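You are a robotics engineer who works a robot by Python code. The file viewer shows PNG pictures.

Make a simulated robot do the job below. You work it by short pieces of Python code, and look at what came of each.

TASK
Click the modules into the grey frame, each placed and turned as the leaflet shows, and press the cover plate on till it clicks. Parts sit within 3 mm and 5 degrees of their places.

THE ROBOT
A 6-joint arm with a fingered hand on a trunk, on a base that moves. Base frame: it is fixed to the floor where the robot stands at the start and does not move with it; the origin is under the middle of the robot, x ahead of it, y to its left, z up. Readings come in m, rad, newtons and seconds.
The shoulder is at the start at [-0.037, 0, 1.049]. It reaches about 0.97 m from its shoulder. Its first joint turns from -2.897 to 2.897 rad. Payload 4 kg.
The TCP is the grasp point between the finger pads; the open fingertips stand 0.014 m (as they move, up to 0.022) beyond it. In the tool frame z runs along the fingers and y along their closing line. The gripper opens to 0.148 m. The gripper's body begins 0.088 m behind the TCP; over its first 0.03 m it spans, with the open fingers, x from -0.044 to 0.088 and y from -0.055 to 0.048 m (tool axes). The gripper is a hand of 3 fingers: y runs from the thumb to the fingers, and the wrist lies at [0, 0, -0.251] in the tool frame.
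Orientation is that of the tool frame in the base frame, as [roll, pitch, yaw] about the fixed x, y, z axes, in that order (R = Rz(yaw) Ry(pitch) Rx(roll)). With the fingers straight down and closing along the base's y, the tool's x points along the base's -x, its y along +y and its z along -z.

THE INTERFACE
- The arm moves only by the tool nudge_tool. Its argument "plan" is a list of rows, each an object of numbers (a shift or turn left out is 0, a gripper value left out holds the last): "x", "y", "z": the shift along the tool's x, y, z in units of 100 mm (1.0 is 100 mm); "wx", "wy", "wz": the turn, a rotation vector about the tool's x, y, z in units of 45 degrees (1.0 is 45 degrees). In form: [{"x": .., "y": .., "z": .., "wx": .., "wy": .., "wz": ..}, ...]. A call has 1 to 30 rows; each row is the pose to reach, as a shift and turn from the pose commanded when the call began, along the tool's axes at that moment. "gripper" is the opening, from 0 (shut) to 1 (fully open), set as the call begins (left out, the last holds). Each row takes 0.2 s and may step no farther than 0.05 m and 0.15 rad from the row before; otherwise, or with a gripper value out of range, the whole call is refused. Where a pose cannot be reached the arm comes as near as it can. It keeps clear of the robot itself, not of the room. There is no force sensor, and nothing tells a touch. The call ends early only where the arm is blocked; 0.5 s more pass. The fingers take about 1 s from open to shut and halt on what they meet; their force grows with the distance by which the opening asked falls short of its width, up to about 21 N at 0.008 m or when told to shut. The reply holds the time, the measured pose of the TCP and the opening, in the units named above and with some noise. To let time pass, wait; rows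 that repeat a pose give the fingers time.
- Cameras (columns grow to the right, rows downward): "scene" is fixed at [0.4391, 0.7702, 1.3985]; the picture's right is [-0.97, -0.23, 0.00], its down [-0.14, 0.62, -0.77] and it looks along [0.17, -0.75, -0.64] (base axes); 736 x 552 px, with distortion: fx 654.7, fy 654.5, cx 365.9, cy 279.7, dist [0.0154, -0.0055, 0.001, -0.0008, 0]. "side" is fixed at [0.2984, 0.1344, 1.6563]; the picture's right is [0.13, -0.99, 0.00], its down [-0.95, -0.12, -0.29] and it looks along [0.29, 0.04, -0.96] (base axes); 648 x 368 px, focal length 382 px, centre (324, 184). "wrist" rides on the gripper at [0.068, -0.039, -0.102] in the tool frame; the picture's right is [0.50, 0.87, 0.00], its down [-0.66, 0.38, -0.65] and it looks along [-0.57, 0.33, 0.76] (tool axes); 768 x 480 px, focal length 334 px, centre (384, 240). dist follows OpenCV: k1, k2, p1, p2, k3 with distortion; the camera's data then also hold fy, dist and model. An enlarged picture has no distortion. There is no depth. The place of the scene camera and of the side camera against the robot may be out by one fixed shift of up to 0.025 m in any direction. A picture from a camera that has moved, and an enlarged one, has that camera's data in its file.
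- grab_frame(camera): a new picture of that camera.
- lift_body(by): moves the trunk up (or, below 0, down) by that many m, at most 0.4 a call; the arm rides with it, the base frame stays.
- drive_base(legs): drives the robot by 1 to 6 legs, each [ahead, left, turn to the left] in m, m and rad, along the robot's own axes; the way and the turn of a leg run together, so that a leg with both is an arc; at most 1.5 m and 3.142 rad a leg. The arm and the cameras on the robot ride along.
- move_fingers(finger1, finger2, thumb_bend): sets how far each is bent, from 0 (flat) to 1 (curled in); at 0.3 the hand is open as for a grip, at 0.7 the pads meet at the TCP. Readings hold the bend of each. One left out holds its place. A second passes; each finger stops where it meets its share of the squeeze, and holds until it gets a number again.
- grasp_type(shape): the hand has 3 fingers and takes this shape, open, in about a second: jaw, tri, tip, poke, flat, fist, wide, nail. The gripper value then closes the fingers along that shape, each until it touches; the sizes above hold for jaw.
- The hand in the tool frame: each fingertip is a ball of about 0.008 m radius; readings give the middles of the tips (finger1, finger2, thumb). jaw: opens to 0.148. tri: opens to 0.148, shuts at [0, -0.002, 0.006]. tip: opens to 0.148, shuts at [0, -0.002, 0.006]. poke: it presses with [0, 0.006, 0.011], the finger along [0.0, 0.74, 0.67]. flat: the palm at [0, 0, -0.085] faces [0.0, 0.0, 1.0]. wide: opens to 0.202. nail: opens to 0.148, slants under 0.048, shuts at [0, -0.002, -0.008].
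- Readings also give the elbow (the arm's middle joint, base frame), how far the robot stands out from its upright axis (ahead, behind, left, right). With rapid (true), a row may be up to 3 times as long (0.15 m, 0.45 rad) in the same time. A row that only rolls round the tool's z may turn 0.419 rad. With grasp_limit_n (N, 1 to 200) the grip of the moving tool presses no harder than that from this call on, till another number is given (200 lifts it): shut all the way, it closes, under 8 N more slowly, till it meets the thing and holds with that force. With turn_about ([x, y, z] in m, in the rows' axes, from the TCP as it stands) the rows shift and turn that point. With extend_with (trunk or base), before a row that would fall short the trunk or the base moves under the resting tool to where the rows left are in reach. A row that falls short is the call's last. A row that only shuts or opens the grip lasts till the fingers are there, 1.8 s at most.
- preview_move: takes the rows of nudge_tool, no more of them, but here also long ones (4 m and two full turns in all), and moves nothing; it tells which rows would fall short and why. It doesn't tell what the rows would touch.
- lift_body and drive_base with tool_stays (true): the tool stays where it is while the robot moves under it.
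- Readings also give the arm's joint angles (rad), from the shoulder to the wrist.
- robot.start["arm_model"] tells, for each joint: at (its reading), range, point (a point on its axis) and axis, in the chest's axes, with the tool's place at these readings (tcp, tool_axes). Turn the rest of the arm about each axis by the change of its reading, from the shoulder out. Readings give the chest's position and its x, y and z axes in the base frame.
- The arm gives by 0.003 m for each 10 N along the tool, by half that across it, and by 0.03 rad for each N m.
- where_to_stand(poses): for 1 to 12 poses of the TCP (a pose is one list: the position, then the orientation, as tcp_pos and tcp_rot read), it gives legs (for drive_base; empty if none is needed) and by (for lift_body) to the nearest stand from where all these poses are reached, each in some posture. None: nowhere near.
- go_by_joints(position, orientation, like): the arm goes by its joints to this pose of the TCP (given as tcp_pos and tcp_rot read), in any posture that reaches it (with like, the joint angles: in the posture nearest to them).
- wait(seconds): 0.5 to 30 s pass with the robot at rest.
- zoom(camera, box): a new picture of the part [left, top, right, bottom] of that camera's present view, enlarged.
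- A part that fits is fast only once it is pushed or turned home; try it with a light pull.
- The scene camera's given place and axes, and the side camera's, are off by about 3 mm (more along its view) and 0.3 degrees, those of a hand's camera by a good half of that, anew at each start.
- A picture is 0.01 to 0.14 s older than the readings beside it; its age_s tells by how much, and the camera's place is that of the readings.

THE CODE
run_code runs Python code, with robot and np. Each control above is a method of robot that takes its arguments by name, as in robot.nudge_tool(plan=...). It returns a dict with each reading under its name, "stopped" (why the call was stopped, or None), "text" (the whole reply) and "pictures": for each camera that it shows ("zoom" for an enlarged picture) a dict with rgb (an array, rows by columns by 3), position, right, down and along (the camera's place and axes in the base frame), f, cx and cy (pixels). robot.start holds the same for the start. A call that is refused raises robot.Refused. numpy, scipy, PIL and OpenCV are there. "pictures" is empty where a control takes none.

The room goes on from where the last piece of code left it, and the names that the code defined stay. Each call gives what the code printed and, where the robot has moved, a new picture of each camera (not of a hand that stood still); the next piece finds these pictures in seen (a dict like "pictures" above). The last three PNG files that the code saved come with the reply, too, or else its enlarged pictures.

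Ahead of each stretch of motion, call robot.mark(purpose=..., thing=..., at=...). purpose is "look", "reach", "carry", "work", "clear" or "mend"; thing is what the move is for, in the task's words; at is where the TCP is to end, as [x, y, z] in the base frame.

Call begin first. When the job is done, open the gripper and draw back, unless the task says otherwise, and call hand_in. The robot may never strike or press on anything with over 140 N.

Request:
begin()

```text
The code runs in /workdir/runs/start0.
time_s: 0.0
tcp_pos: [0.3442, 0.0275, 1.0076]
tcp_rot: [-3.141, 0.001, -3.141]
grip_width: 0.1478
shape: jaw
bend: [0.3, 0.3, 0.3]
fingertips: [[0.0709, 0.0404, 0.0061], [-0.0711, 0.041, 0.0056], [-0.0004, -0.082, 0.0063]]
joint angles: [-0.08, -0.084, 0.0, 2.059, -0.017, 0.986, -1.482]
elbow: [0.0362, -0.0014, 1.4174]
trunk travel left (down, up): [-0.2, 0.117]
robot x, y, heading: [-0.0004, -0.0031, -0.005]
stands out: [0.427, 0.309, 0.348, 0.26]
chest position: [-0.0663, -0.0006, 1.0534]
chest axes: [[0.9839, 0.0, -0.1789], [0.0, 1.0, 0.0], [0.1789, 0.0, 0.9839]]
at 0 s; pictures: scene, wrist, side
```

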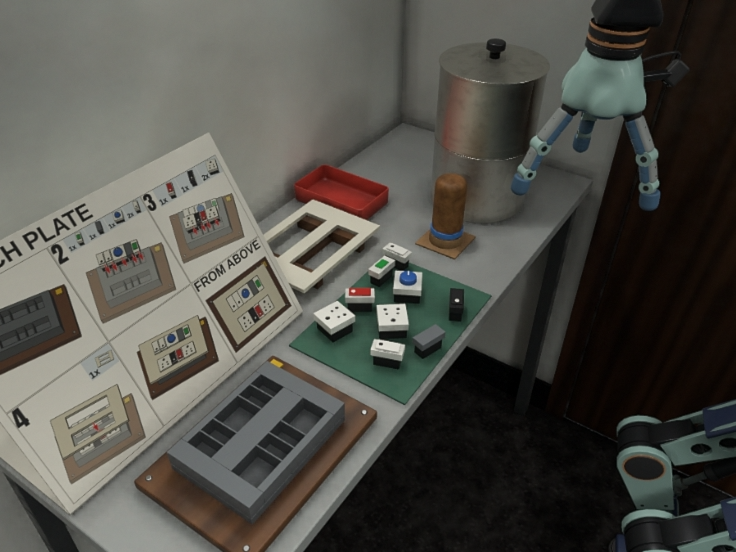

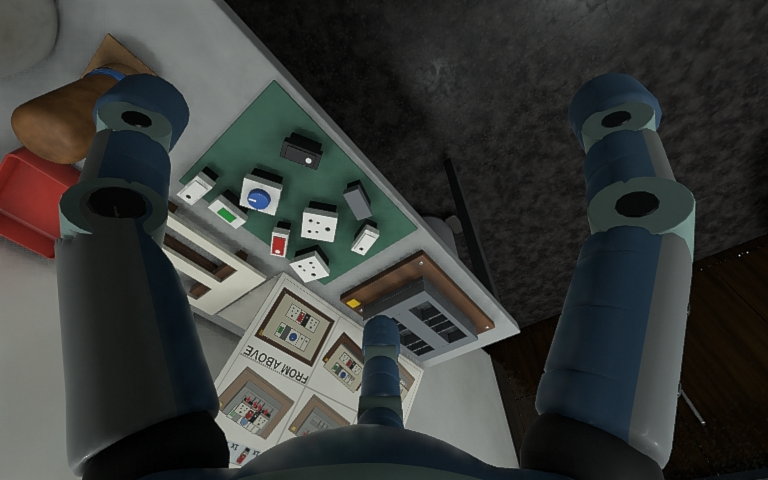

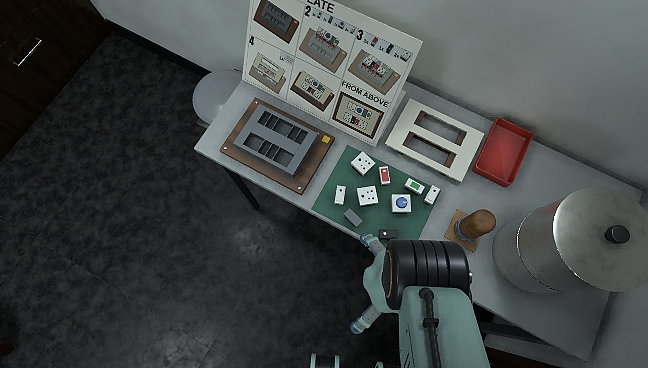

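```python
import numpy as np, cv2
from PIL import Image
print(robot.start.keys())
print(robot.start['arm_model'])
for k,v in robot.start['pictures'].items():
    print(k,{a:b for a,b in v.items() if a!='rgb'})
def Z(cam,box,name):
    r=robot.zoom(camera=cam,box=box)
    p=r['pictures']['zoom']
    Image.fromarray(p['rgb']).save(name+'.png')
    print(name,p['rgb'].shape,{a:b for a,b in p.items() if a!='rgb'})
    return p
z1=Z('scene',[180,240,310,360],'z1')
z2=Z('scene',[40,200,190,330],'z2')
z3=Z('scene',[130,140,270,280],'z3')
```

```text
dict_keys(['stopped', 'text', 'time_s', 'tcp_pos', 'tcp_rot', 'grip_width', 'shape', 'bend', 'fingertips', 'joint angles', 'elbow', 'trunk travel left (down, up)', 'robot x, y, heading', 'stands out', 'chest position', 'chest axes', 'pictures', 'arm_model'])
{'at': [-0.08063, -0.0836, 0.0, 2.06036, -0.01728, 0.98559, -1.48196], 'range': [[-2.86234, 2.86234], [-1.46608, 2.05949], [0.0, 0.0], [0.03491, 2.56563], [-2.86234, 2.86234], [-2.00713, 2.00713], [-3.00197, 3.00197]], 'point': [[0.03, 0.0, -0.1675], [0.03, 0.0, 0.0], [0.0207, -0.0008, 0.1119], [0.0366, 0.0005, 0.3763], [0.1529, 0.0099, 0.3675], [0.3681, 0.0273, 0.2747], [0.3806, 0.0273, 0.2058]], 'axis': [[0.0, 0.0, -1.0], [-0.0806, 0.9967, 0.0], [0.0, 0.0, 0.0], [-0.0806, 0.9967, 0.0], [0.9157, 0.074, -0.3949], [-0.0874, 0.9961, -0.0158], [0.1789, 0.0, -0.9839]], 'slides': [False, False, False, False, False, False, False], 'tcp': [0.4129, 0.0273, 0.0281], 'tool_axes': [[-0.9839, 0.0, -0.1789], [0.0, 1.0, 0.0], [0.1789, 0.0, -0.9839]]}
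scene {'position': array([0.4391, 0.7702, 1.3985]), 'right': array([-0.9743, -0.2252,  0.    ]), 'down': array([-0.1433,  0.6202, -0.7712]), 'along': array([ 0.1737, -0.7514, -0.6365]), 'f': 654.7, 'cx': 365.9, 'cy': 279.7, 'fy': 654.5, 'dist': array([ 0.0154, -0.0055,  0.001 , -0.0008,  0.    ]), 'model': 'radial', 'age_s': 0.029}
wrist {'position': array([ 0.2777, -0.0115,  1.1103]), 'right': array([-0.4996,  0.8662,  0.0009]), 'down': array([0.6552, 0.3772, 0.6545]), 'along': array([ 0.5667,  0.3276, -0.756 ]), 'f': 333.5, 'cx': 384.0, 'cy': 240.0, 'age_s': 0.05}
side {'position': array([0.2984, 0.1344, 1.6563]), 'right': array([ 0.1301, -0.9915,  0.    ]), 'down': array([-0.949 , -0.1245, -0.2898]), 'along': array([ 0.2873,  0.0377, -0.9571]), 'f': 381.9, 'cx': 324.0, 'cy': 184.0, 'age_s': 0.021}
z1 (550, 736, 3) {'position': array([0.4391, 0.7702, 1.3985]), 'right': array([-0.9743, -0.2252,  0.    ]), 'down': array([-0.1433,  0.6202, -0.7712]), 'along': array([ 0.1737, -0.7514, -0.6365]), 'f': 3003.1, 'cx': 921.5, 'cy': 182.1, 'age_s': 0.029}
z2 (550, 736, 3) {'position': array([0.4391, 0.7702, 1.3985]), 'right': array([-0.9743, -0.2252,  0.    ]), 'down': array([-0.1433,  0.6202, -0.7712]), 'along': array([ 0.1737, -0.7514, -0.6365]), 'f': 2774.4, 'cx': 1427.3, 'cy': 337.7, 'age_s': 0.029}
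z3 (550, 736, 3) {'position': array([0.4391, 0.7702, 1.3985]), 'right': array([-0.9743, -0.2252,  0.    ]), 'down': array([-0.1433,  0.6202, -0.7712]), 'along': array([ 0.1737, -0.7514, -0.6365]), 'f': 2575.1, 'cx': 1018.9, 'cy': 549.3, 'age_s': 0.029}
at 0 s; pictures: z1.png, z2.png, z3.png
```

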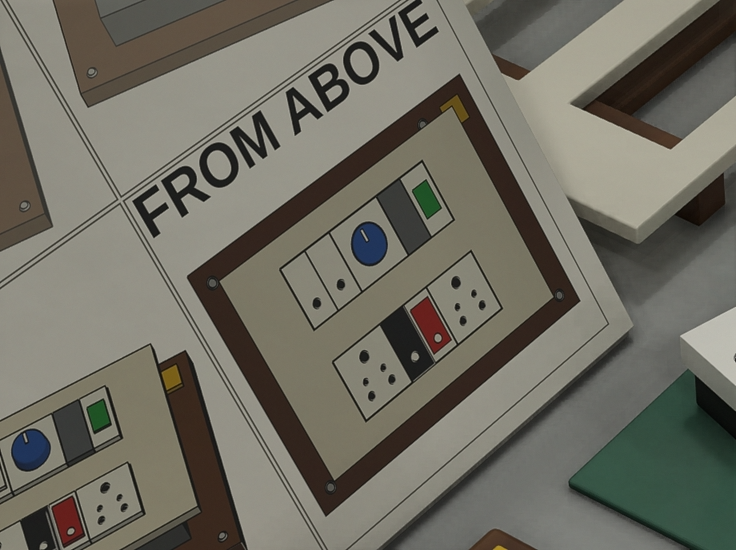

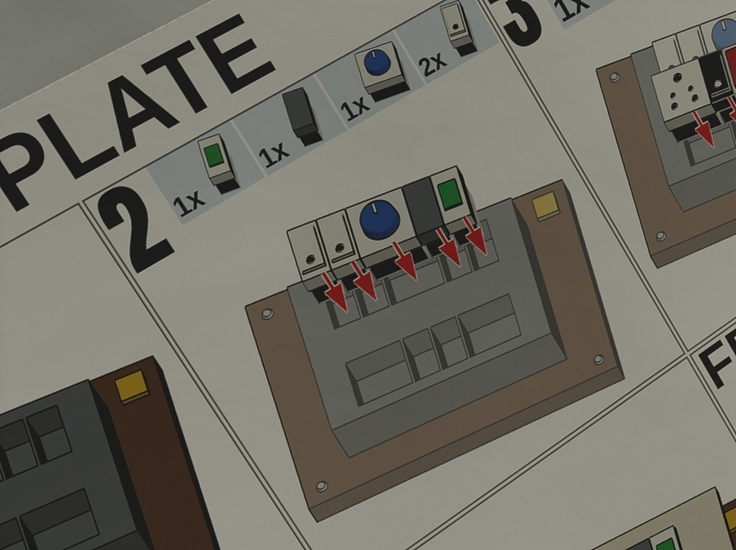

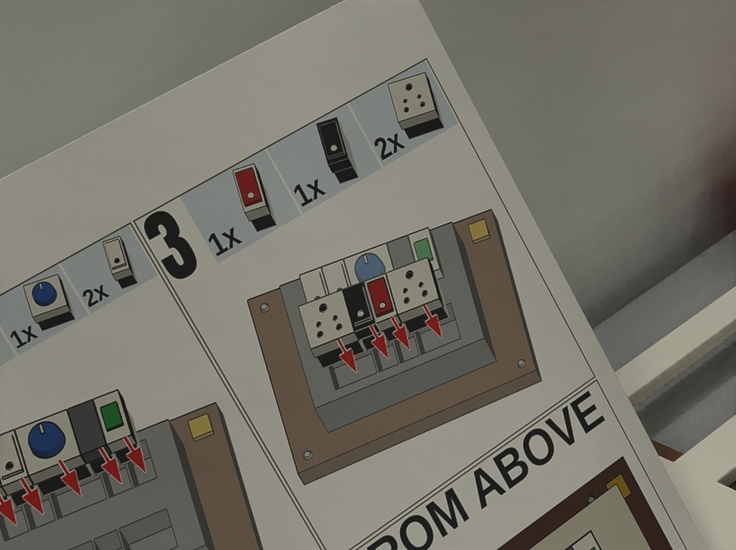

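```python
z4=Z('scene',[0,340,180,510],'z4')
z5=Z('scene',[300,225,490,385],'z5')
z6=Z('scene',[130,345,390,552],'z6')
```

```text
z4 (550, 736, 3) {'position': array([0.4391, 0.7702, 1.3985]), 'right': array([-0.9743, -0.2252,  0.    ]), 'down': array([-0.1433,  0.6202, -0.7712]), 'along': array([ 0.1737, -0.7514, -0.6365]), 'f': 2124.6, 'cx': 1220.1, 'cy': -194.0, 'age_s': 0.029}
z5 (550, 736, 3) {'position': array([0.4391, 0.7702, 1.3985]), 'right': array([-0.9743, -0.2252,  0.    ]), 'down': array([-0.1433,  0.6202, -0.7712]), 'along': array([ 0.1737, -0.7514, -0.6365]), 'f': 2251.5, 'cx': 267.8, 'cy': 188.2, 'age_s': 0.029}
z6 (550, 736, 3) {'position': array([0.4391, 0.7702, 1.3985]), 'right': array([-0.9743, -0.2252,  0.    ]), 'down': array([-0.1433,  0.6202, -0.7712]), 'along': array([ 0.1737, -0.7514, -0.6365]), 'f': 1746.6, 'cx': 649.4, 'cy': -173.7, 'age_s': 0.029}
at 0 s; pictures: z4.png, z5.png, z6.png
```

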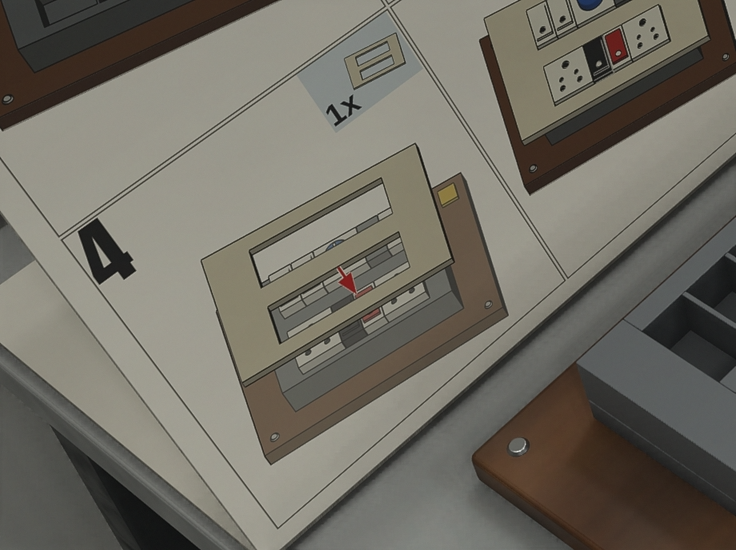

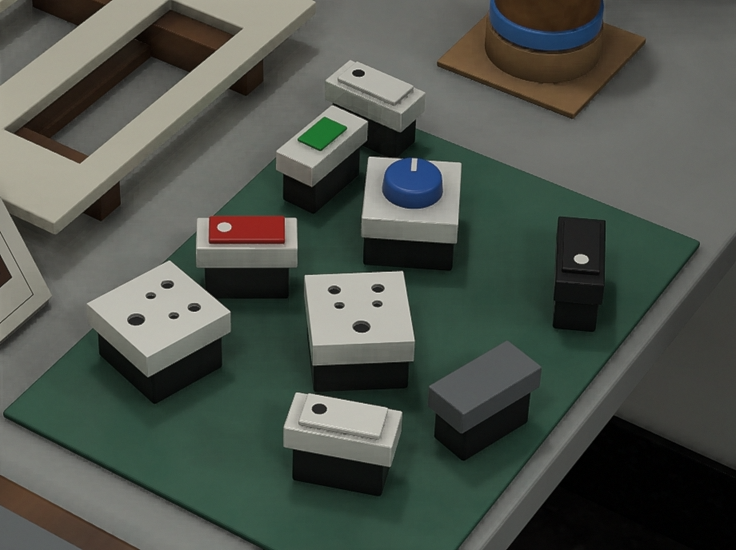

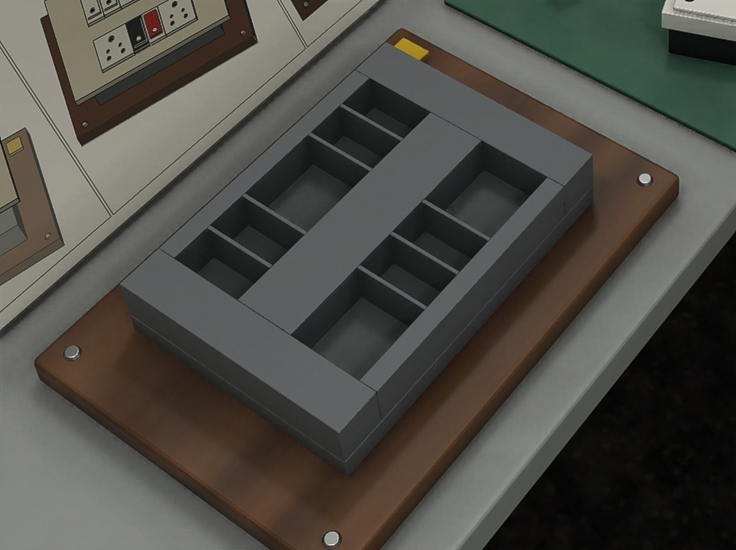

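```python
s1=Z('side',[320,140,450,250],'s1')
s2=Z('side',[210,90,345,200],'s2')
s3=Z('side',[375,90,500,190],'s3')
```

```text
s1 (368, 648, 3) {'position': array([0.2984, 0.1344, 1.6563]), 'right': array([ 0.1301, -0.9915,  0.    ]), 'down': array([-0.949 , -0.1245, -0.2898]), 'along': array([ 0.2873,  0.0377, -0.9571]), 'f': 1277.7, 'cx': 119.9, 'cy': 147.2, 'age_s': 0.021}
s2 (368, 648, 3) {'position': array([0.2984, 0.1344, 1.6563]), 'right': array([ 0.1301, -0.9915,  0.    ]), 'down': array([-0.949 , -0.1245, -0.2898]), 'along': array([ 0.2873,  0.0377, -0.9571]), 'f': 1277.7, 'cx': 479.6, 'cy': 314.5, 'age_s': 0.021}
s3 (368, 648, 3) {'position': array([0.2984, 0.1344, 1.6563]), 'right': array([ 0.1301, -0.9915,  0.    ]), 'down': array([-0.949 , -0.1245, -0.2898]), 'along': array([ 0.2873,  0.0377, -0.9571]), 'f': 1405.4, 'cx': -93.7, 'cy': 345.9, 'age_s': 0.021}
at 0 s; pictures: s1.png, s2.png, s3.png
```

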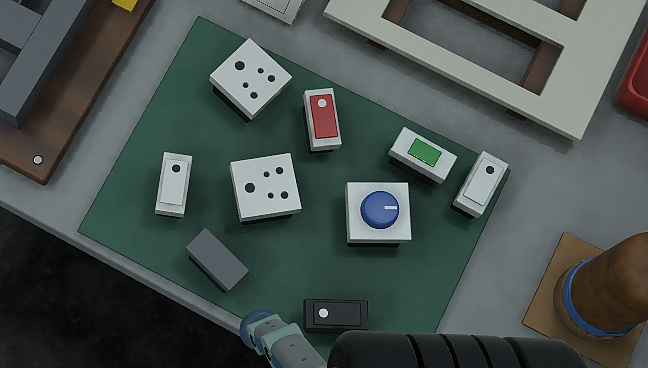

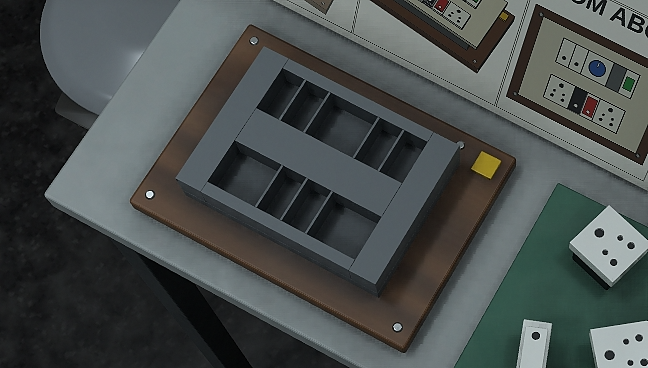

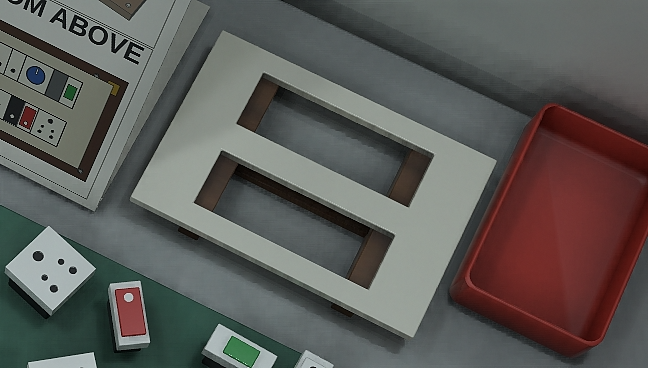

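```python
a=Z('scene',[215,270,285,335],'a')
b=Z('side',[245,0,335,55],'b')
c=Z('side',[330,75,400,140],'c')
```

```text
a (550, 736, 3) {'position': array([0.4391, 0.7702, 1.3985]), 'right': array([-0.9743, -0.2252,  0.    ]), 'down': array([-0.1433,  0.6202, -0.7712]), 'along': array([ 0.1737, -0.7514, -0.6365]), 'f': 5545.4, 'cx': 1348.6, 'cy': 82.3, 'age_s': 0.029}
b (368, 648, 3) {'position': array([0.2984, 0.1344, 1.6563]), 'right': array([ 0.1301, -0.9915,  0.    ]), 'down': array([-0.949 , -0.1245, -0.2898]), 'along': array([ 0.2873,  0.0377, -0.9571]), 'f': 2555.3, 'cx': 551.5, 'cy': 1231.1, 'age_s': 0.021}
c (368, 648, 3) {'position': array([0.2984, 0.1344, 1.6563]), 'right': array([ 0.1301, -0.9915,  0.    ]), 'down': array([-0.949 , -0.1245, -0.2898]), 'along': array([ 0.2873,  0.0377, -0.9571]), 'f': 2162.2, 'cx': 91.9, 'cy': 617.1, 'age_s': 0.021}
at 0 s; pictures: a.png, b.png, c.png
```

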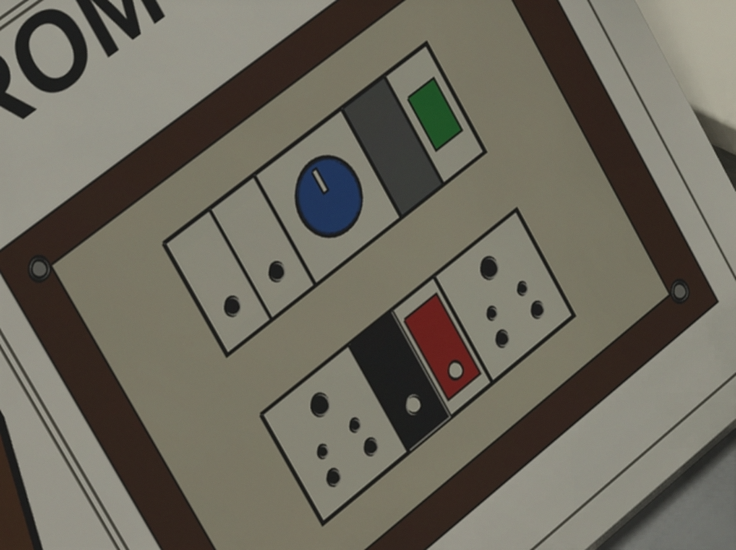

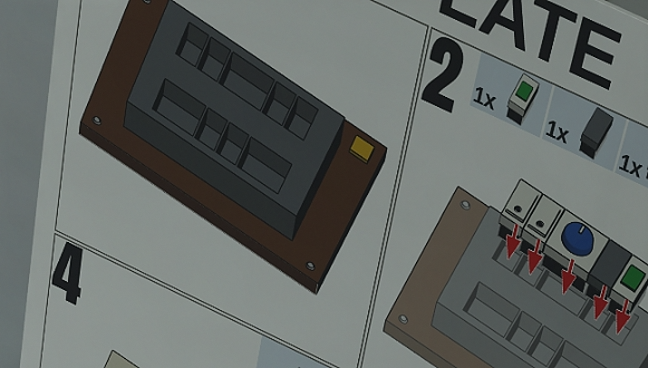

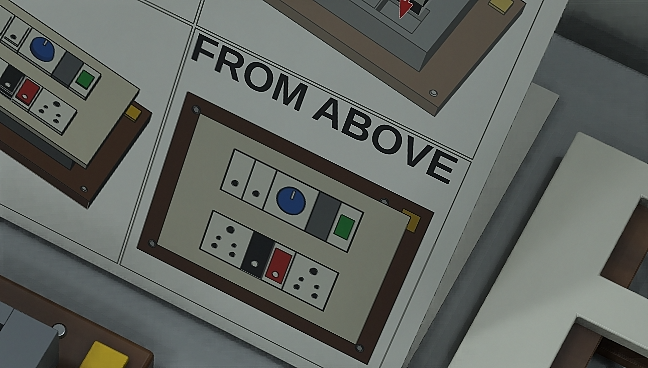

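```python
w1=Z('wrist',[170,110,400,300],'w1')
w2=Z('wrist',[330,240,510,380],'w2')
w3=Z('scene',[250,185,395,305],'w3')
```

```text
w1 (480, 768, 3) {'position': array([ 0.2777, -0.0115,  1.1103]), 'right': array([-0.4996,  0.8662,  0.0009]), 'down': array([0.6552, 0.3772, 0.6545]), 'along': array([ 0.5667,  0.3276, -0.756 ]), 'f': 842.4, 'cx': 634.1, 'cy': 328.4, 'age_s': 0.05}
w2 (480, 768, 3) {'position': array([ 0.2777, -0.0115,  1.1103]), 'right': array([-0.4996,  0.8662,  0.0009]), 'down': array([0.6552, 0.3772, 0.6545]), 'along': array([ 0.5667,  0.3276, -0.756 ]), 'f': 1143.3, 'cx': 260.6, 'cy': 0.0, 'age_s': 0.05}
w3 (550, 736, 3) {'position': array([0.4391, 0.7702, 1.3985]), 'right': array([-0.9743, -0.2252,  0.    ]), 'down': array([-0.1433,  0.6202, -0.7712]), 'along': array([ 0.1737, -0.7514, -0.6365]), 'f': 3001.0, 'cx': 566.7, 'cy': 434.1, 'age_s': 0.029}
at 0 s; pictures: w1.png, w2.png, w3.png
```

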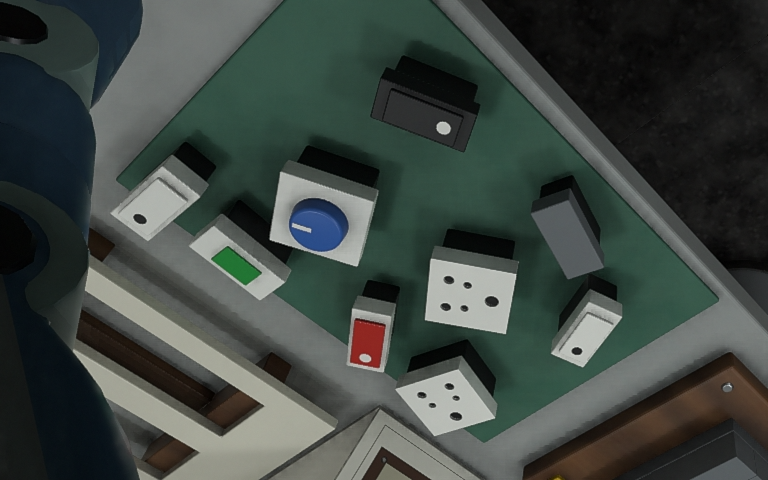

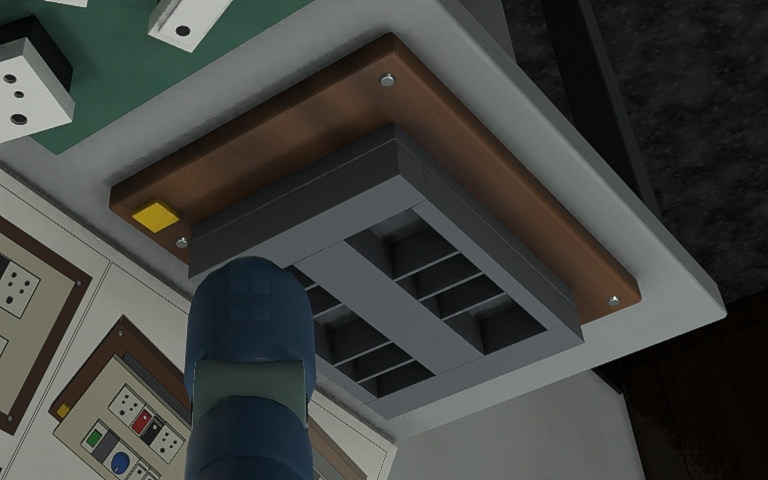

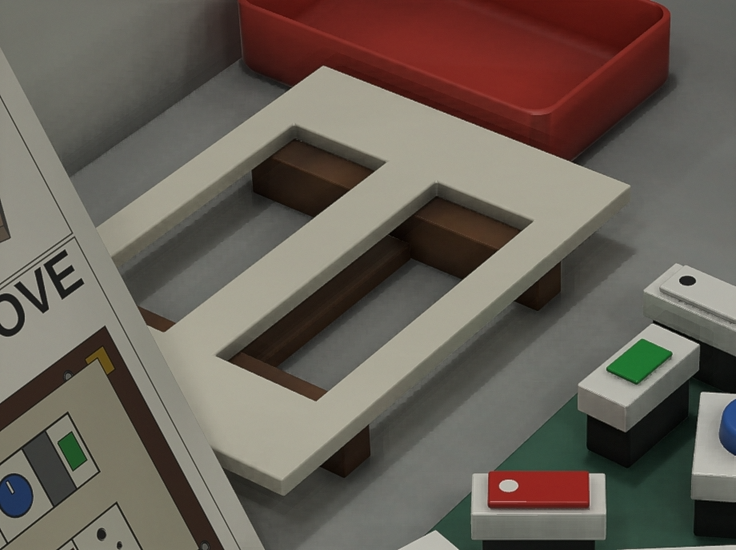

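```python
from scipy.optimize import least_squares
from scipy.spatial.transform import Rotation as Rot
np.set_printoptions(precision=4,suppress=True,linewidth=150)
def camR(p):
    M=np.array([p['right'],p['down'],p['along']],float)
    U,S,Vt=np.linalg.svd(M); return U@Vt
def proj(p,X,corr=None):
    X=np.asarray(X,float); R=camR(p); c=np.array(p['position'],float)
    if corr is not None:
        c=c+corr[:3]; R=Rot.from_rotvec(corr[3:6]).as_matrix()@R
    Y=(X-c)@R.T
    x=Y[...,0]/Y[...,2]; y=Y[...,1]/Y[...,2]
    if 'dist' in p:
        k1,k2,p1,p2,k3=p['dist']; r2=x*x+y*y; d=1+k1*r2+k2*r2**2+k3*r2**3
        x,y=x*d+2*p1*x*y+p2*(r2+2*x*x), y*d+p1*(r2+2*y*y)+2*p2*x*y
    return np.stack([p['f']*x+p['cx'],p.get('fy',p['f'])*y+p['cy']],-1)
def ray(p,uv,corr=None):
    R=camR(p); c=np.array(p['position'],float)
    if corr is not None:
        c=c+corr[:3]; R=Rot.from_rotvec(corr[3:6]).as_matrix()@R
    d=np.array([(uv[0]-p['cx'])/p['f'],(uv[1]-p['cy'])/p.get('fy',p['f']),1.])@R
    return c,d/np.linalg.norm(d)
def onz(p,uv,z,corr=None):
    c,d=ray(p,uv,corr); return c+d*(z-c[2])/d[2]
def tri(obs):
    A=np.zeros((3,3));b=np.zeros(3)
    for o in obs:
        c,d=ray(*o); M=np.eye(3)-np.outer(d,d); A+=M; b+=M@c
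    X=np.linalg.solve(A,b)
    return X,[np.linalg.norm(np.cross(X-ray(*o)[0],ray(*o)[1])) for o in obs]
P={'blk':[(z5,(581,259)),(s1,(323.5,313)),(w1,(444,128))],
'red':[(z5,(224,227)),(s1,(321.5,103)),(w1,(365,358))],
'wA':[(z5,(319,409)),(s1,(176,168.5)),(w1,(577,351))],
'wB':[(z5,(358,73)),(s1,(490,170)),(w1,(140,219))],
'sA':[(z5,(361.5,326.5)),(s1,(250,188)),(w1,(491.5,301.5))],
'sB':[(z5,(136,319.5)),(s1,(240,65.5)),(w1,(456,416))],
'sc1':[(z6,(644.5,179)),(s2,(397.5,327.5)),(w2,(388,80))],
'sc2':[(z6,(332,539)),(s2,(150,195)),(w2,(615,300.5))],
'fc1':[(z6,(592.5,154)),(s2,(379,287)),(w2,(400,173))],
'fc2':[(z6,(341,432)),(s2,(176,178)),(w2,(585,342))],
}
for k,o in P.items():
    X,e=tri(o[:2]); X3,e3=tri(o)
    print(k,X,np.array(e),X3,np.array(e3))
```

```text
blk [0.4709 0.0082 0.7382] [0.0018 0.0018] [0.4748 0.0088 0.7458] [0.0054 0.0071 0.0111]
red [0.6304 0.0233 0.7387] [0.0018 0.0018] [0.632  0.024  0.7487] [0.0066 0.0068 0.0115]
wA [0.5646 0.1267 0.7391] [0.0018 0.0018] [0.5675 0.1269 0.7477] [0.0058 0.007  0.0111]
wB [ 0.5945 -0.1063  0.7372] [0.0018 0.0018] [ 0.5959 -0.1036  0.7489] [0.0072 0.0067 0.0115]
sA [0.5578 0.0701 0.7353] [0.0018 0.0018] [0.5608 0.0706 0.7443] [0.006  0.0071 0.0114]
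sB [0.6537 0.0876 0.7352] [0.0017 0.0017] [0.6552 0.0882 0.7452] [0.0065 0.0067 0.0112]
sc1 [0.5641 0.2323 0.7165] [0.002 0.002] [0.567  0.2325 0.725 ] [0.0051 0.0071 0.0105]
sc2 [0.6466 0.4428 0.7166] [0.002 0.002] [0.6482 0.4419 0.7264] [0.005  0.0071 0.0101]
fc1 [0.5855 0.2475 0.747 ] [0.0025 0.0025] [0.5874 0.2487 0.7584] [0.0058 0.008  0.0108]
fc2 [0.6498 0.4147 0.7507] [0.0014 0.0014] [0.6516 0.4137 0.76  ] [0.0056 0.0066 0.0104]
at 0 s; pictures: none, as the robot has not moved
```

```python
f1=Z('scene',[495,90,675,225],'f1')
f2=Z('side',[325,225,435,345],'f2')
def pose(r):
    return np.array(r['tcp_pos']),Rot.from_euler('xyz',r['tcp_rot']).as_matrix()
p0,R0=pose(robot.start)
tips=p0+np.array(robot.start['fingertips'])@R0.T
print(tips); print(proj(f1,tips)); print(proj(f2,tips))
```

```text
f1 (550, 736, 3) {'position': array([0.4391, 0.7702, 1.3985]), 'right': array([-0.9743, -0.2252,  0.    ]), 'down': array([-0.1433,  0.6202, -0.7712]), 'along': array([ 0.1737, -0.7514, -0.6365]), 'f': 2671.8, 'cx': -524.9, 'cy': 773.8, 'age_s': 0.029}
f2 (368, 648, 3) {'position': array([0.2984, 0.1344, 1.6563]), 'right': array([ 0.1301, -0.9915,  0.    ]), 'down': array([-0.949 , -0.1245, -0.2898]), 'along': array([ 0.2873,  0.0377, -0.9571]), 'f': 1171.2, 'cx': 152.3, 'cy': -125.7, 'age_s': 0.021}
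[[ 0.2733  0.0679  1.0014]
 [ 0.4153  0.0685  1.002 ]
 [ 0.3447 -0.0545  1.0013]]
[[611.501  398.5691]
 [ 99.5013 339.6932]
 [341.9212 175.6942]]
[[271.3337 295.4534]
 [295.7585  29.0935]
 [509.9744 187.7474]]
at 0 s; pictures: f1.png, f2.png
```

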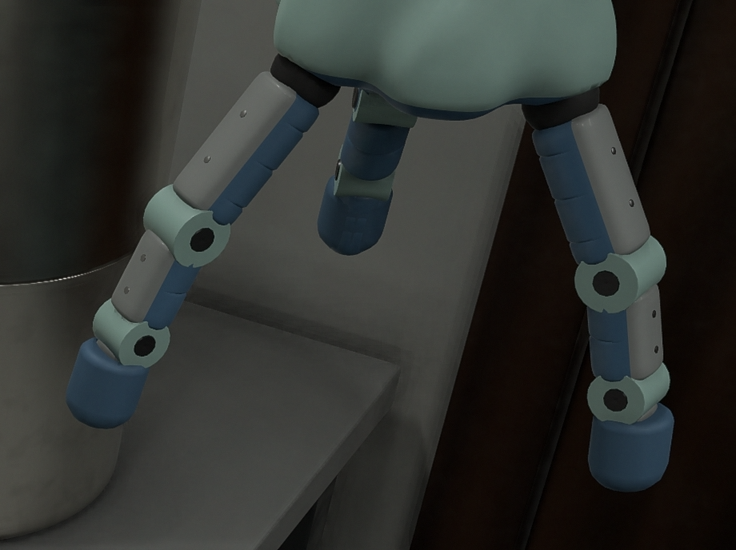

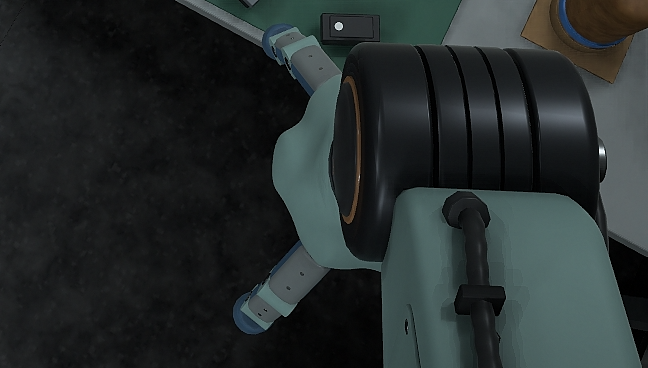

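```python
def camname(p):
    pos=np.array(p['position'])
    if np.linalg.norm(pos-[0.4391,0.7702,1.3985])<1e-3: return 'scene'
    if np.linalg.norm(pos-[0.2984,0.1344,1.6563])<1e-3: return 'side'
    return 'wrist'
def corrs(x):
    s=x[:3]
    return {'scene':np.r_[s+x[3:6],x[6:9]],'side':np.r_[s+x[9:12],x[12:15]],'wrist':np.r_[x[15:18],x[18:21]]}
prior=np.r_[[.02]*3,[.003]*3,[.004]*3,[.003]*3,[.004]*3,[.0015]*3,[.003]*3]
keys=list(P)
known=[(f1,(627,463),tips[0]),(f1,(99,402),tips[1]),(f1,(350,230),tips[2]),(f2,(251,315),tips[0]),(f2,(279,40),tips[1])]
def res(x):
    C=corrs(x); r=[x[:21]/prior]
    for i,k in enumerate(keys):
        X=x[21+3*i:24+3*i]
        for p,uv in P[k]:
            r.append((proj(p,X,C[camname(p)])-(np.array(uv)+0.5))/1.0)
    for p,uv,X in known:
        r.append((proj(p,X,C[camname(p)])-uv)/5)
    return np.concatenate(r)
x0=np.r_[np.zeros(21),np.concatenate([tri(P[k])[0] for k in keys])]
sol=least_squares(res,x0,loss='soft_l1'); x=sol.x
print(x[:21].reshape(-1,3)); 
for i,k in enumerate(keys): print(k,x[21+3*i:24+3*i])
print(res(x)[21:].reshape(-1,2).T.round(1))
C=corrs(x)
cov=np.linalg.inv(sol.jac.T@sol.jac); print(np.sqrt(np.diag(cov))[21:].reshape(-1,3))
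```

```text
[[ 0.0069 -0.0108  0.0077]
 [-0.0015 -0.0018  0.0016]
 [-0.0032 -0.0011  0.0009]
 [ 0.0017  0.0015 -0.0014]
 [-0.0028  0.0029  0.0008]
 [-0.0015 -0.0007 -0.0003]
 [-0.0011  0.0009 -0.0009]]
blk [0.4769 0.0038 0.7596]
red [0.6341 0.0182 0.7595]
wA [0.5693 0.12   0.7594]
wB [ 0.5984 -0.1082  0.7595]
sA [0.5626 0.0645 0.7562]
sB [0.657  0.0818 0.756 ]
sc1 [0.5689 0.2242 0.7366]
sc2 [0.6502 0.4321 0.7364]
fc1 [0.5896 0.2412 0.7694]
fc2 [0.6534 0.4042 0.7695]
[[-0.2 -0.3  0.1  0.   0.5  0.2 -0.1  0.2  0.2  0.1 -0.4 -0.3 -0.2  0.1  0.3  0.  -0.  -0.2  0.1  0.2  0.   0.2  0.2 -0.2  0.7 -2.6 -0.5 -0.6  0.2
   0.4 -0.7  1.9  0.2  0.6  0.2]
 [-0.2  0.  -0.3  0.1  0.1  0.2 -0.   0.1 -0.   0.1 -0.1 -0.  -0.2 -0.1 -0.3  0.1  0.2  0.2  0.1 -0.1  0.1  0.2 -0.   0.3 -0.  -1.9 -0.3 -0.2  0.8
  -0.1 -0.1 -0.1  0.4 -0.3  1.5]]
[[0.0018 0.0017 0.003 ]
 [0.003  0.0018 0.0033]
 [0.0024 0.0017 0.0031]
 [0.0028 0.0024 0.0035]
 [0.0024 0.0017 0.0031]
 [0.0032 0.0018 0.0033]
 [0.0025 0.0021 0.0033]
 [0.0033 0.0034 0.0037]
 [0.0026 0.0021 0.003 ]
 [0.0033 0.0031 0.0034]]
at 0 s; pictures: none, as the robot has not moved
```

```python
def ZQ(cam,box):
    return robot.zoom(camera=cam,box=[int(round(b)) for b in box])['pictures']['zoom']
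base={k:robot.start['pictures'][k] for k in ['scene','side','wrist']}
def zoom_at(cam,X,k=6,pic=None,corr=None):
    p=pic if pic is not None else base[cam]
    uv=proj(p,X,C[cam] if corr is None else corr); H,W=p['rgb'].shape[:2]
    w,h=W/k,H/k
    l=np.clip(uv[0]-w/2,0,W-w); t=np.clip(uv[1]-h/2,0,H-h)
    return ZQ(cam,[l,t,l+w,t+h])
def rectify(p,center,yaw,size,res_=0.0002,corr=None):
    # image right = (sin yaw,-cos yaw), image up = (cos yaw, sin yaw)
    if corr is None: corr=C[camname(p)]
    W,H=int(size[0]/res_),int(size[1]/res_)
    u,v=np.meshgrid((np.arange(W)-W/2+.5)*res_,(H/2-np.arange(H)-.5)*res_)
    ex=np.array([np.sin(yaw),-np.cos(yaw),0]); ey=np.array([np.cos(yaw),np.sin(yaw),0])
    X=np.array(center)+u[...,None]*ex+v[...,None]*ey
    uv=(proj(p,X,corr)-0.5).astype(np.float32)
    return cv2.remap(p['rgb'],uv[...,0],uv[...,1],cv2.INTER_CUBIC)
def save(img,name): Image.fromarray(np.ascontiguousarray(img)).save(name+'.png')
def gam(img,g=0.6): return (255*(img/255.)**g).astype(np.uint8)
fc1=x[21+3*8:24+3*8]; fc2=x[21+3*9:24+3*9]
d=fc2-fc1; fyaw=np.arctan2(d[1],d[0])-np.pi/2; print(np.degrees(fyaw),np.linalg.norm(d))
fcen=(fc1+fc2)/2+0.065*np.array([np.cos(fyaw),np.sin(fyaw),0]); print(fcen)
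Fs=zoom_at('scene',fcen,3.4); Fd=zoom_at('side',fcen,4.2)
save(gam(rectify(Fs,fcen,fyaw,(0.2,0.16))),'a'); save(gam(rectify(Fd,fcen,fyaw,(0.2,0.16))),'b'); save(gam(Fs['rgb']),'c')
```

```text
-21.34476388933235 0.17508355774201367
[0.682  0.299  0.7695]
at 0 s; pictures: a.png, b.png, c.png
```

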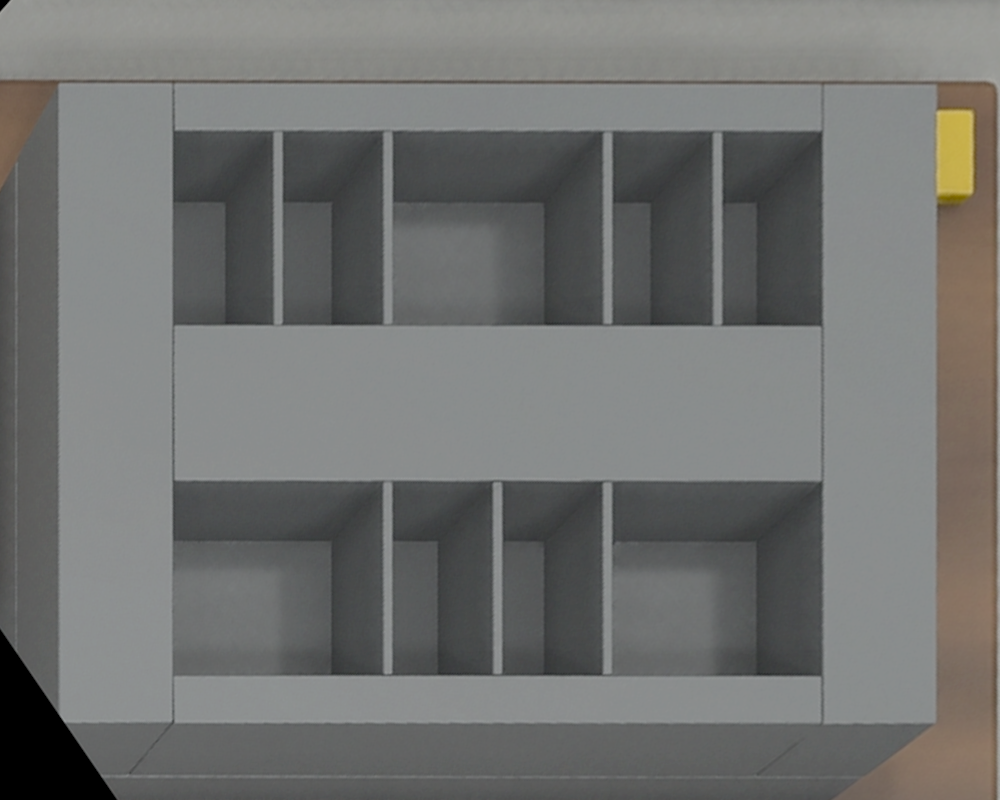

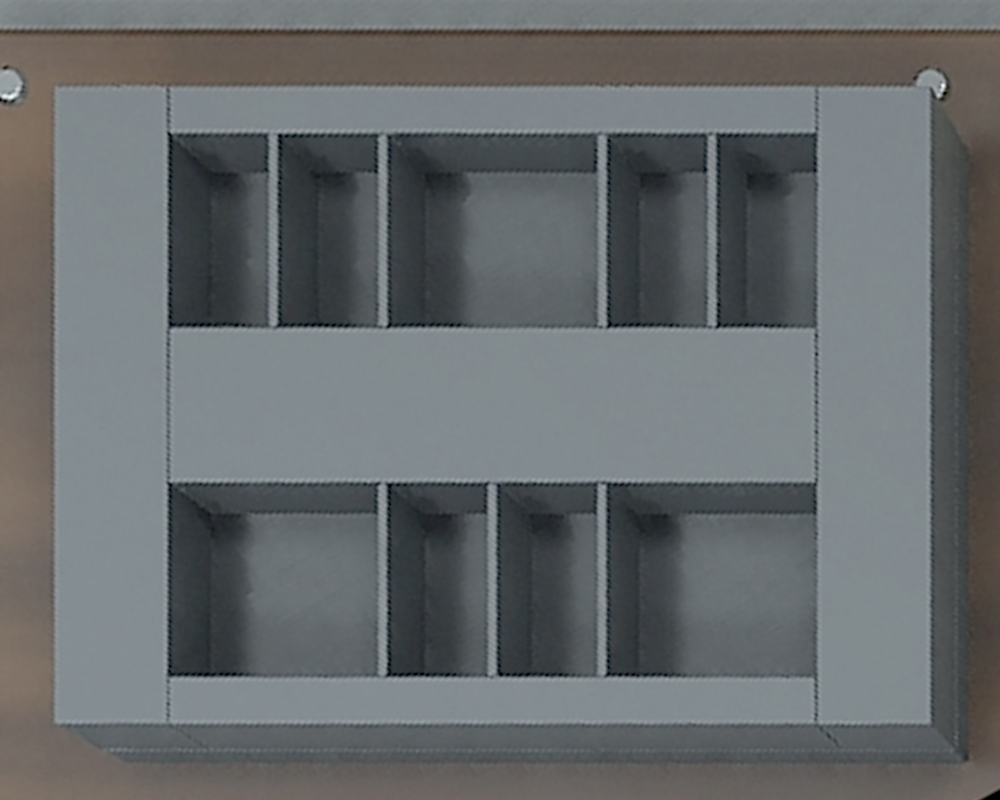

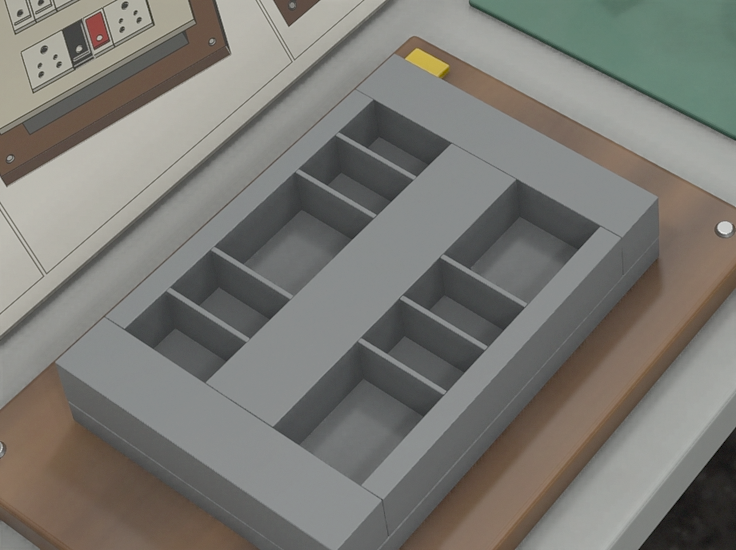

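```python
mc=np.array([0.57,0.01,0.756])
Ms=zoom_at('scene',mc,3.4); Md=zoom_at('side',mc,2.9); Mw=w1
for p,n in [(Ms,'a'),(Md,'b'),(Mw,'c')]:
    save(gam(rectify(p,mc,0,(0.30,0.26),0.00025),0.8),n)
```

```text
at 0 s; pictures: a.png, b.png, c.png
```

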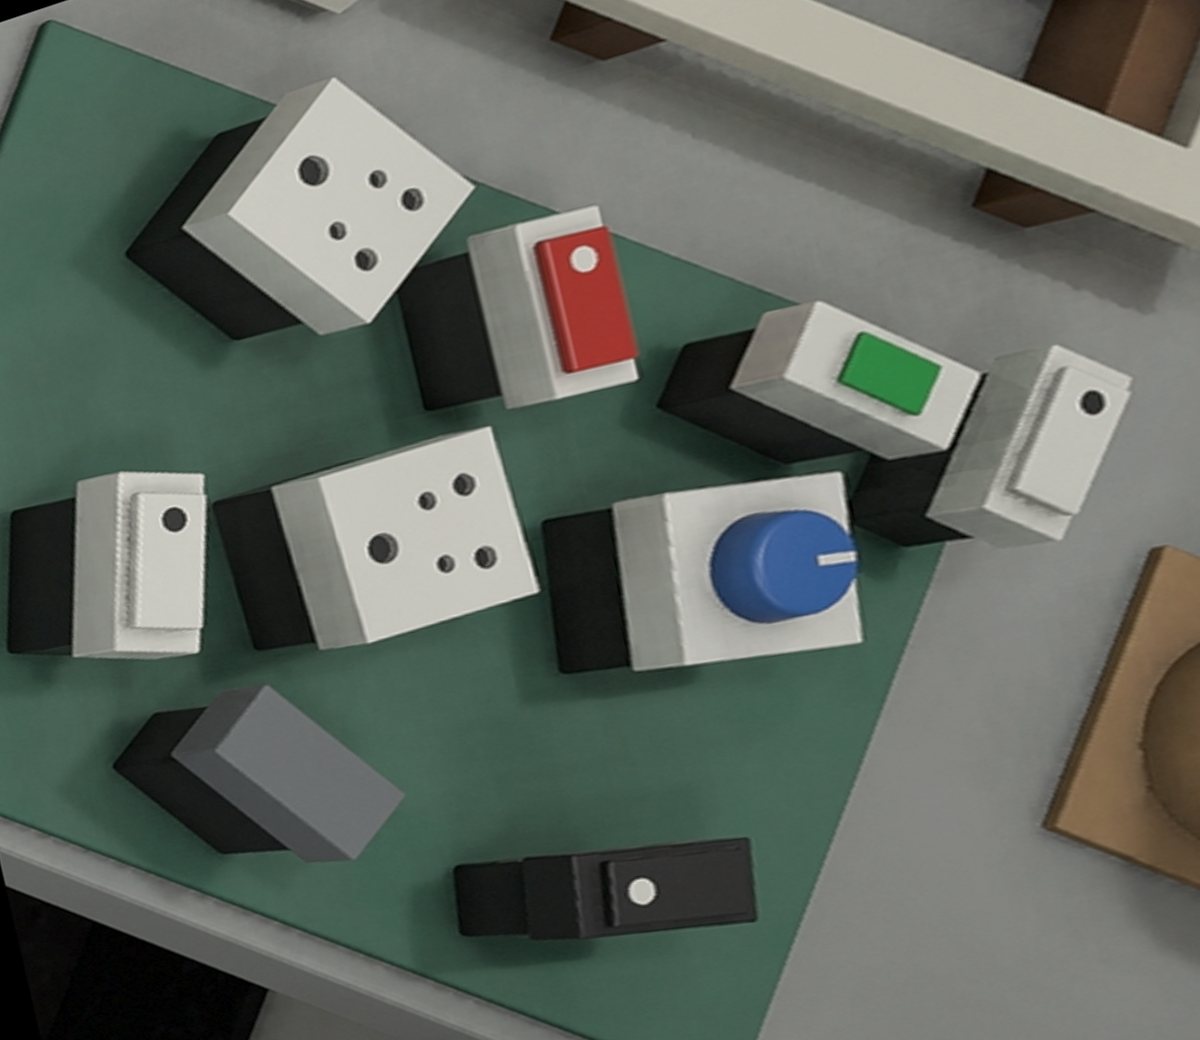

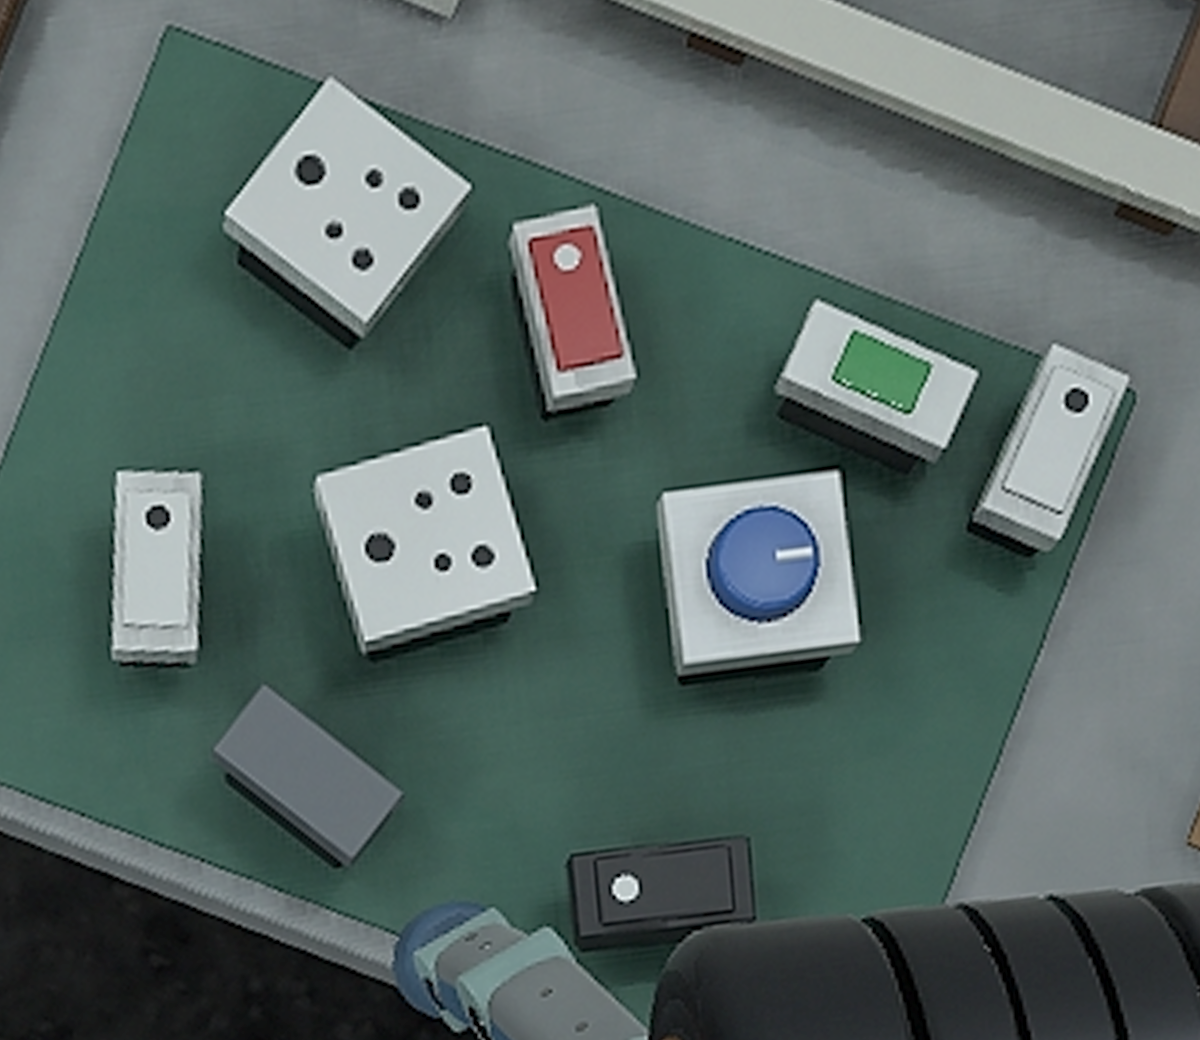

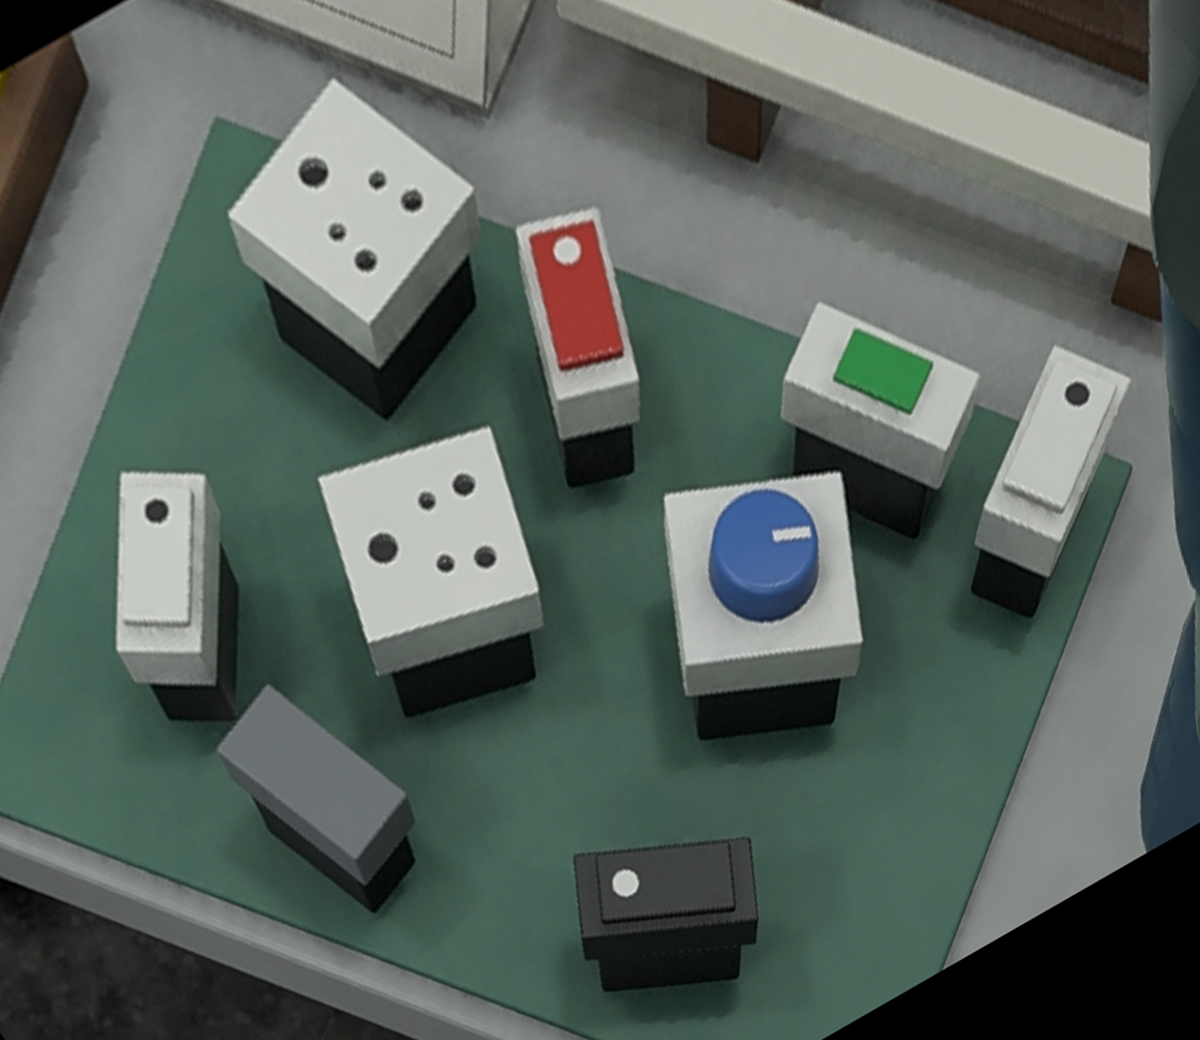

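```python
a=Z('scene',[605,150,695,220],'a')
b=Z('scene',[490,135,580,205],'b')
c=Z('wrist',[40,50,260,240],'c')
for p in (a,b): print(proj(p,tips,C['scene']))
print(proj(c,tips,C['wrist']))
for p,n in ((a,'a'),(b,'b'),(c,'c')):
    im=gam(p['rgb'],0.6).copy(); cr=C[camname(p)]
    for t in tips:
        uv=proj(p,t,cr); rr=0.008*p['f']/((t-p['position'])@p['along'])
        cv2.circle(im,tuple(int(v) for v in uv),int(rr),(255,0,0),1)
    save(im,n)
```

```text
a (550, 736, 3) {'position': array([0.4391, 0.7702, 1.3985]), 'right': array([-0.9743, -0.2252,  0.    ]), 'down': array([-0.1433,  0.6202, -0.7712]), 'along': array([ 0.1737, -0.7514, -0.6365]), 'f': 5156.2, 'cx': -1865.5, 'cy': 1020.9, 'age_s': 0.029}
b (550, 736, 3) {'position': array([0.4391, 0.7702, 1.3985]), 'right': array([-0.9743, -0.2252,  0.    ]), 'down': array([-0.1433,  0.6202, -0.7712]), 'along': array([ 0.1737, -0.7514, -0.6365]), 'f': 5144.2, 'cx': -960.3, 'cy': 1137.3, 'age_s': 0.029}
c (480, 768, 3) {'position': array([ 0.2777, -0.0115,  1.1103]), 'right': array([-0.4996,  0.8662,  0.0009]), 'down': array([0.6552, 0.3772, 0.6545]), 'along': array([ 0.5667,  0.3276, -0.756 ]), 'f': 842.4, 'cx': 970.1, 'cy': 480.0, 'age_s': 0.05}
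[[ 350.7445  420.4001]
 [-642.9533  301.9948]
 [-175.3729  -24.7286]]
[[1250.7866  538.1976]
 [ 259.4015  420.0679]
 [ 725.8936   94.1049]]
[[1529.2038  142.418 ]
 [ 972.8518  710.493 ]
 [ 413.3575  149.6371]]
at 0 s; pictures: a.png, b.png, c.png
```

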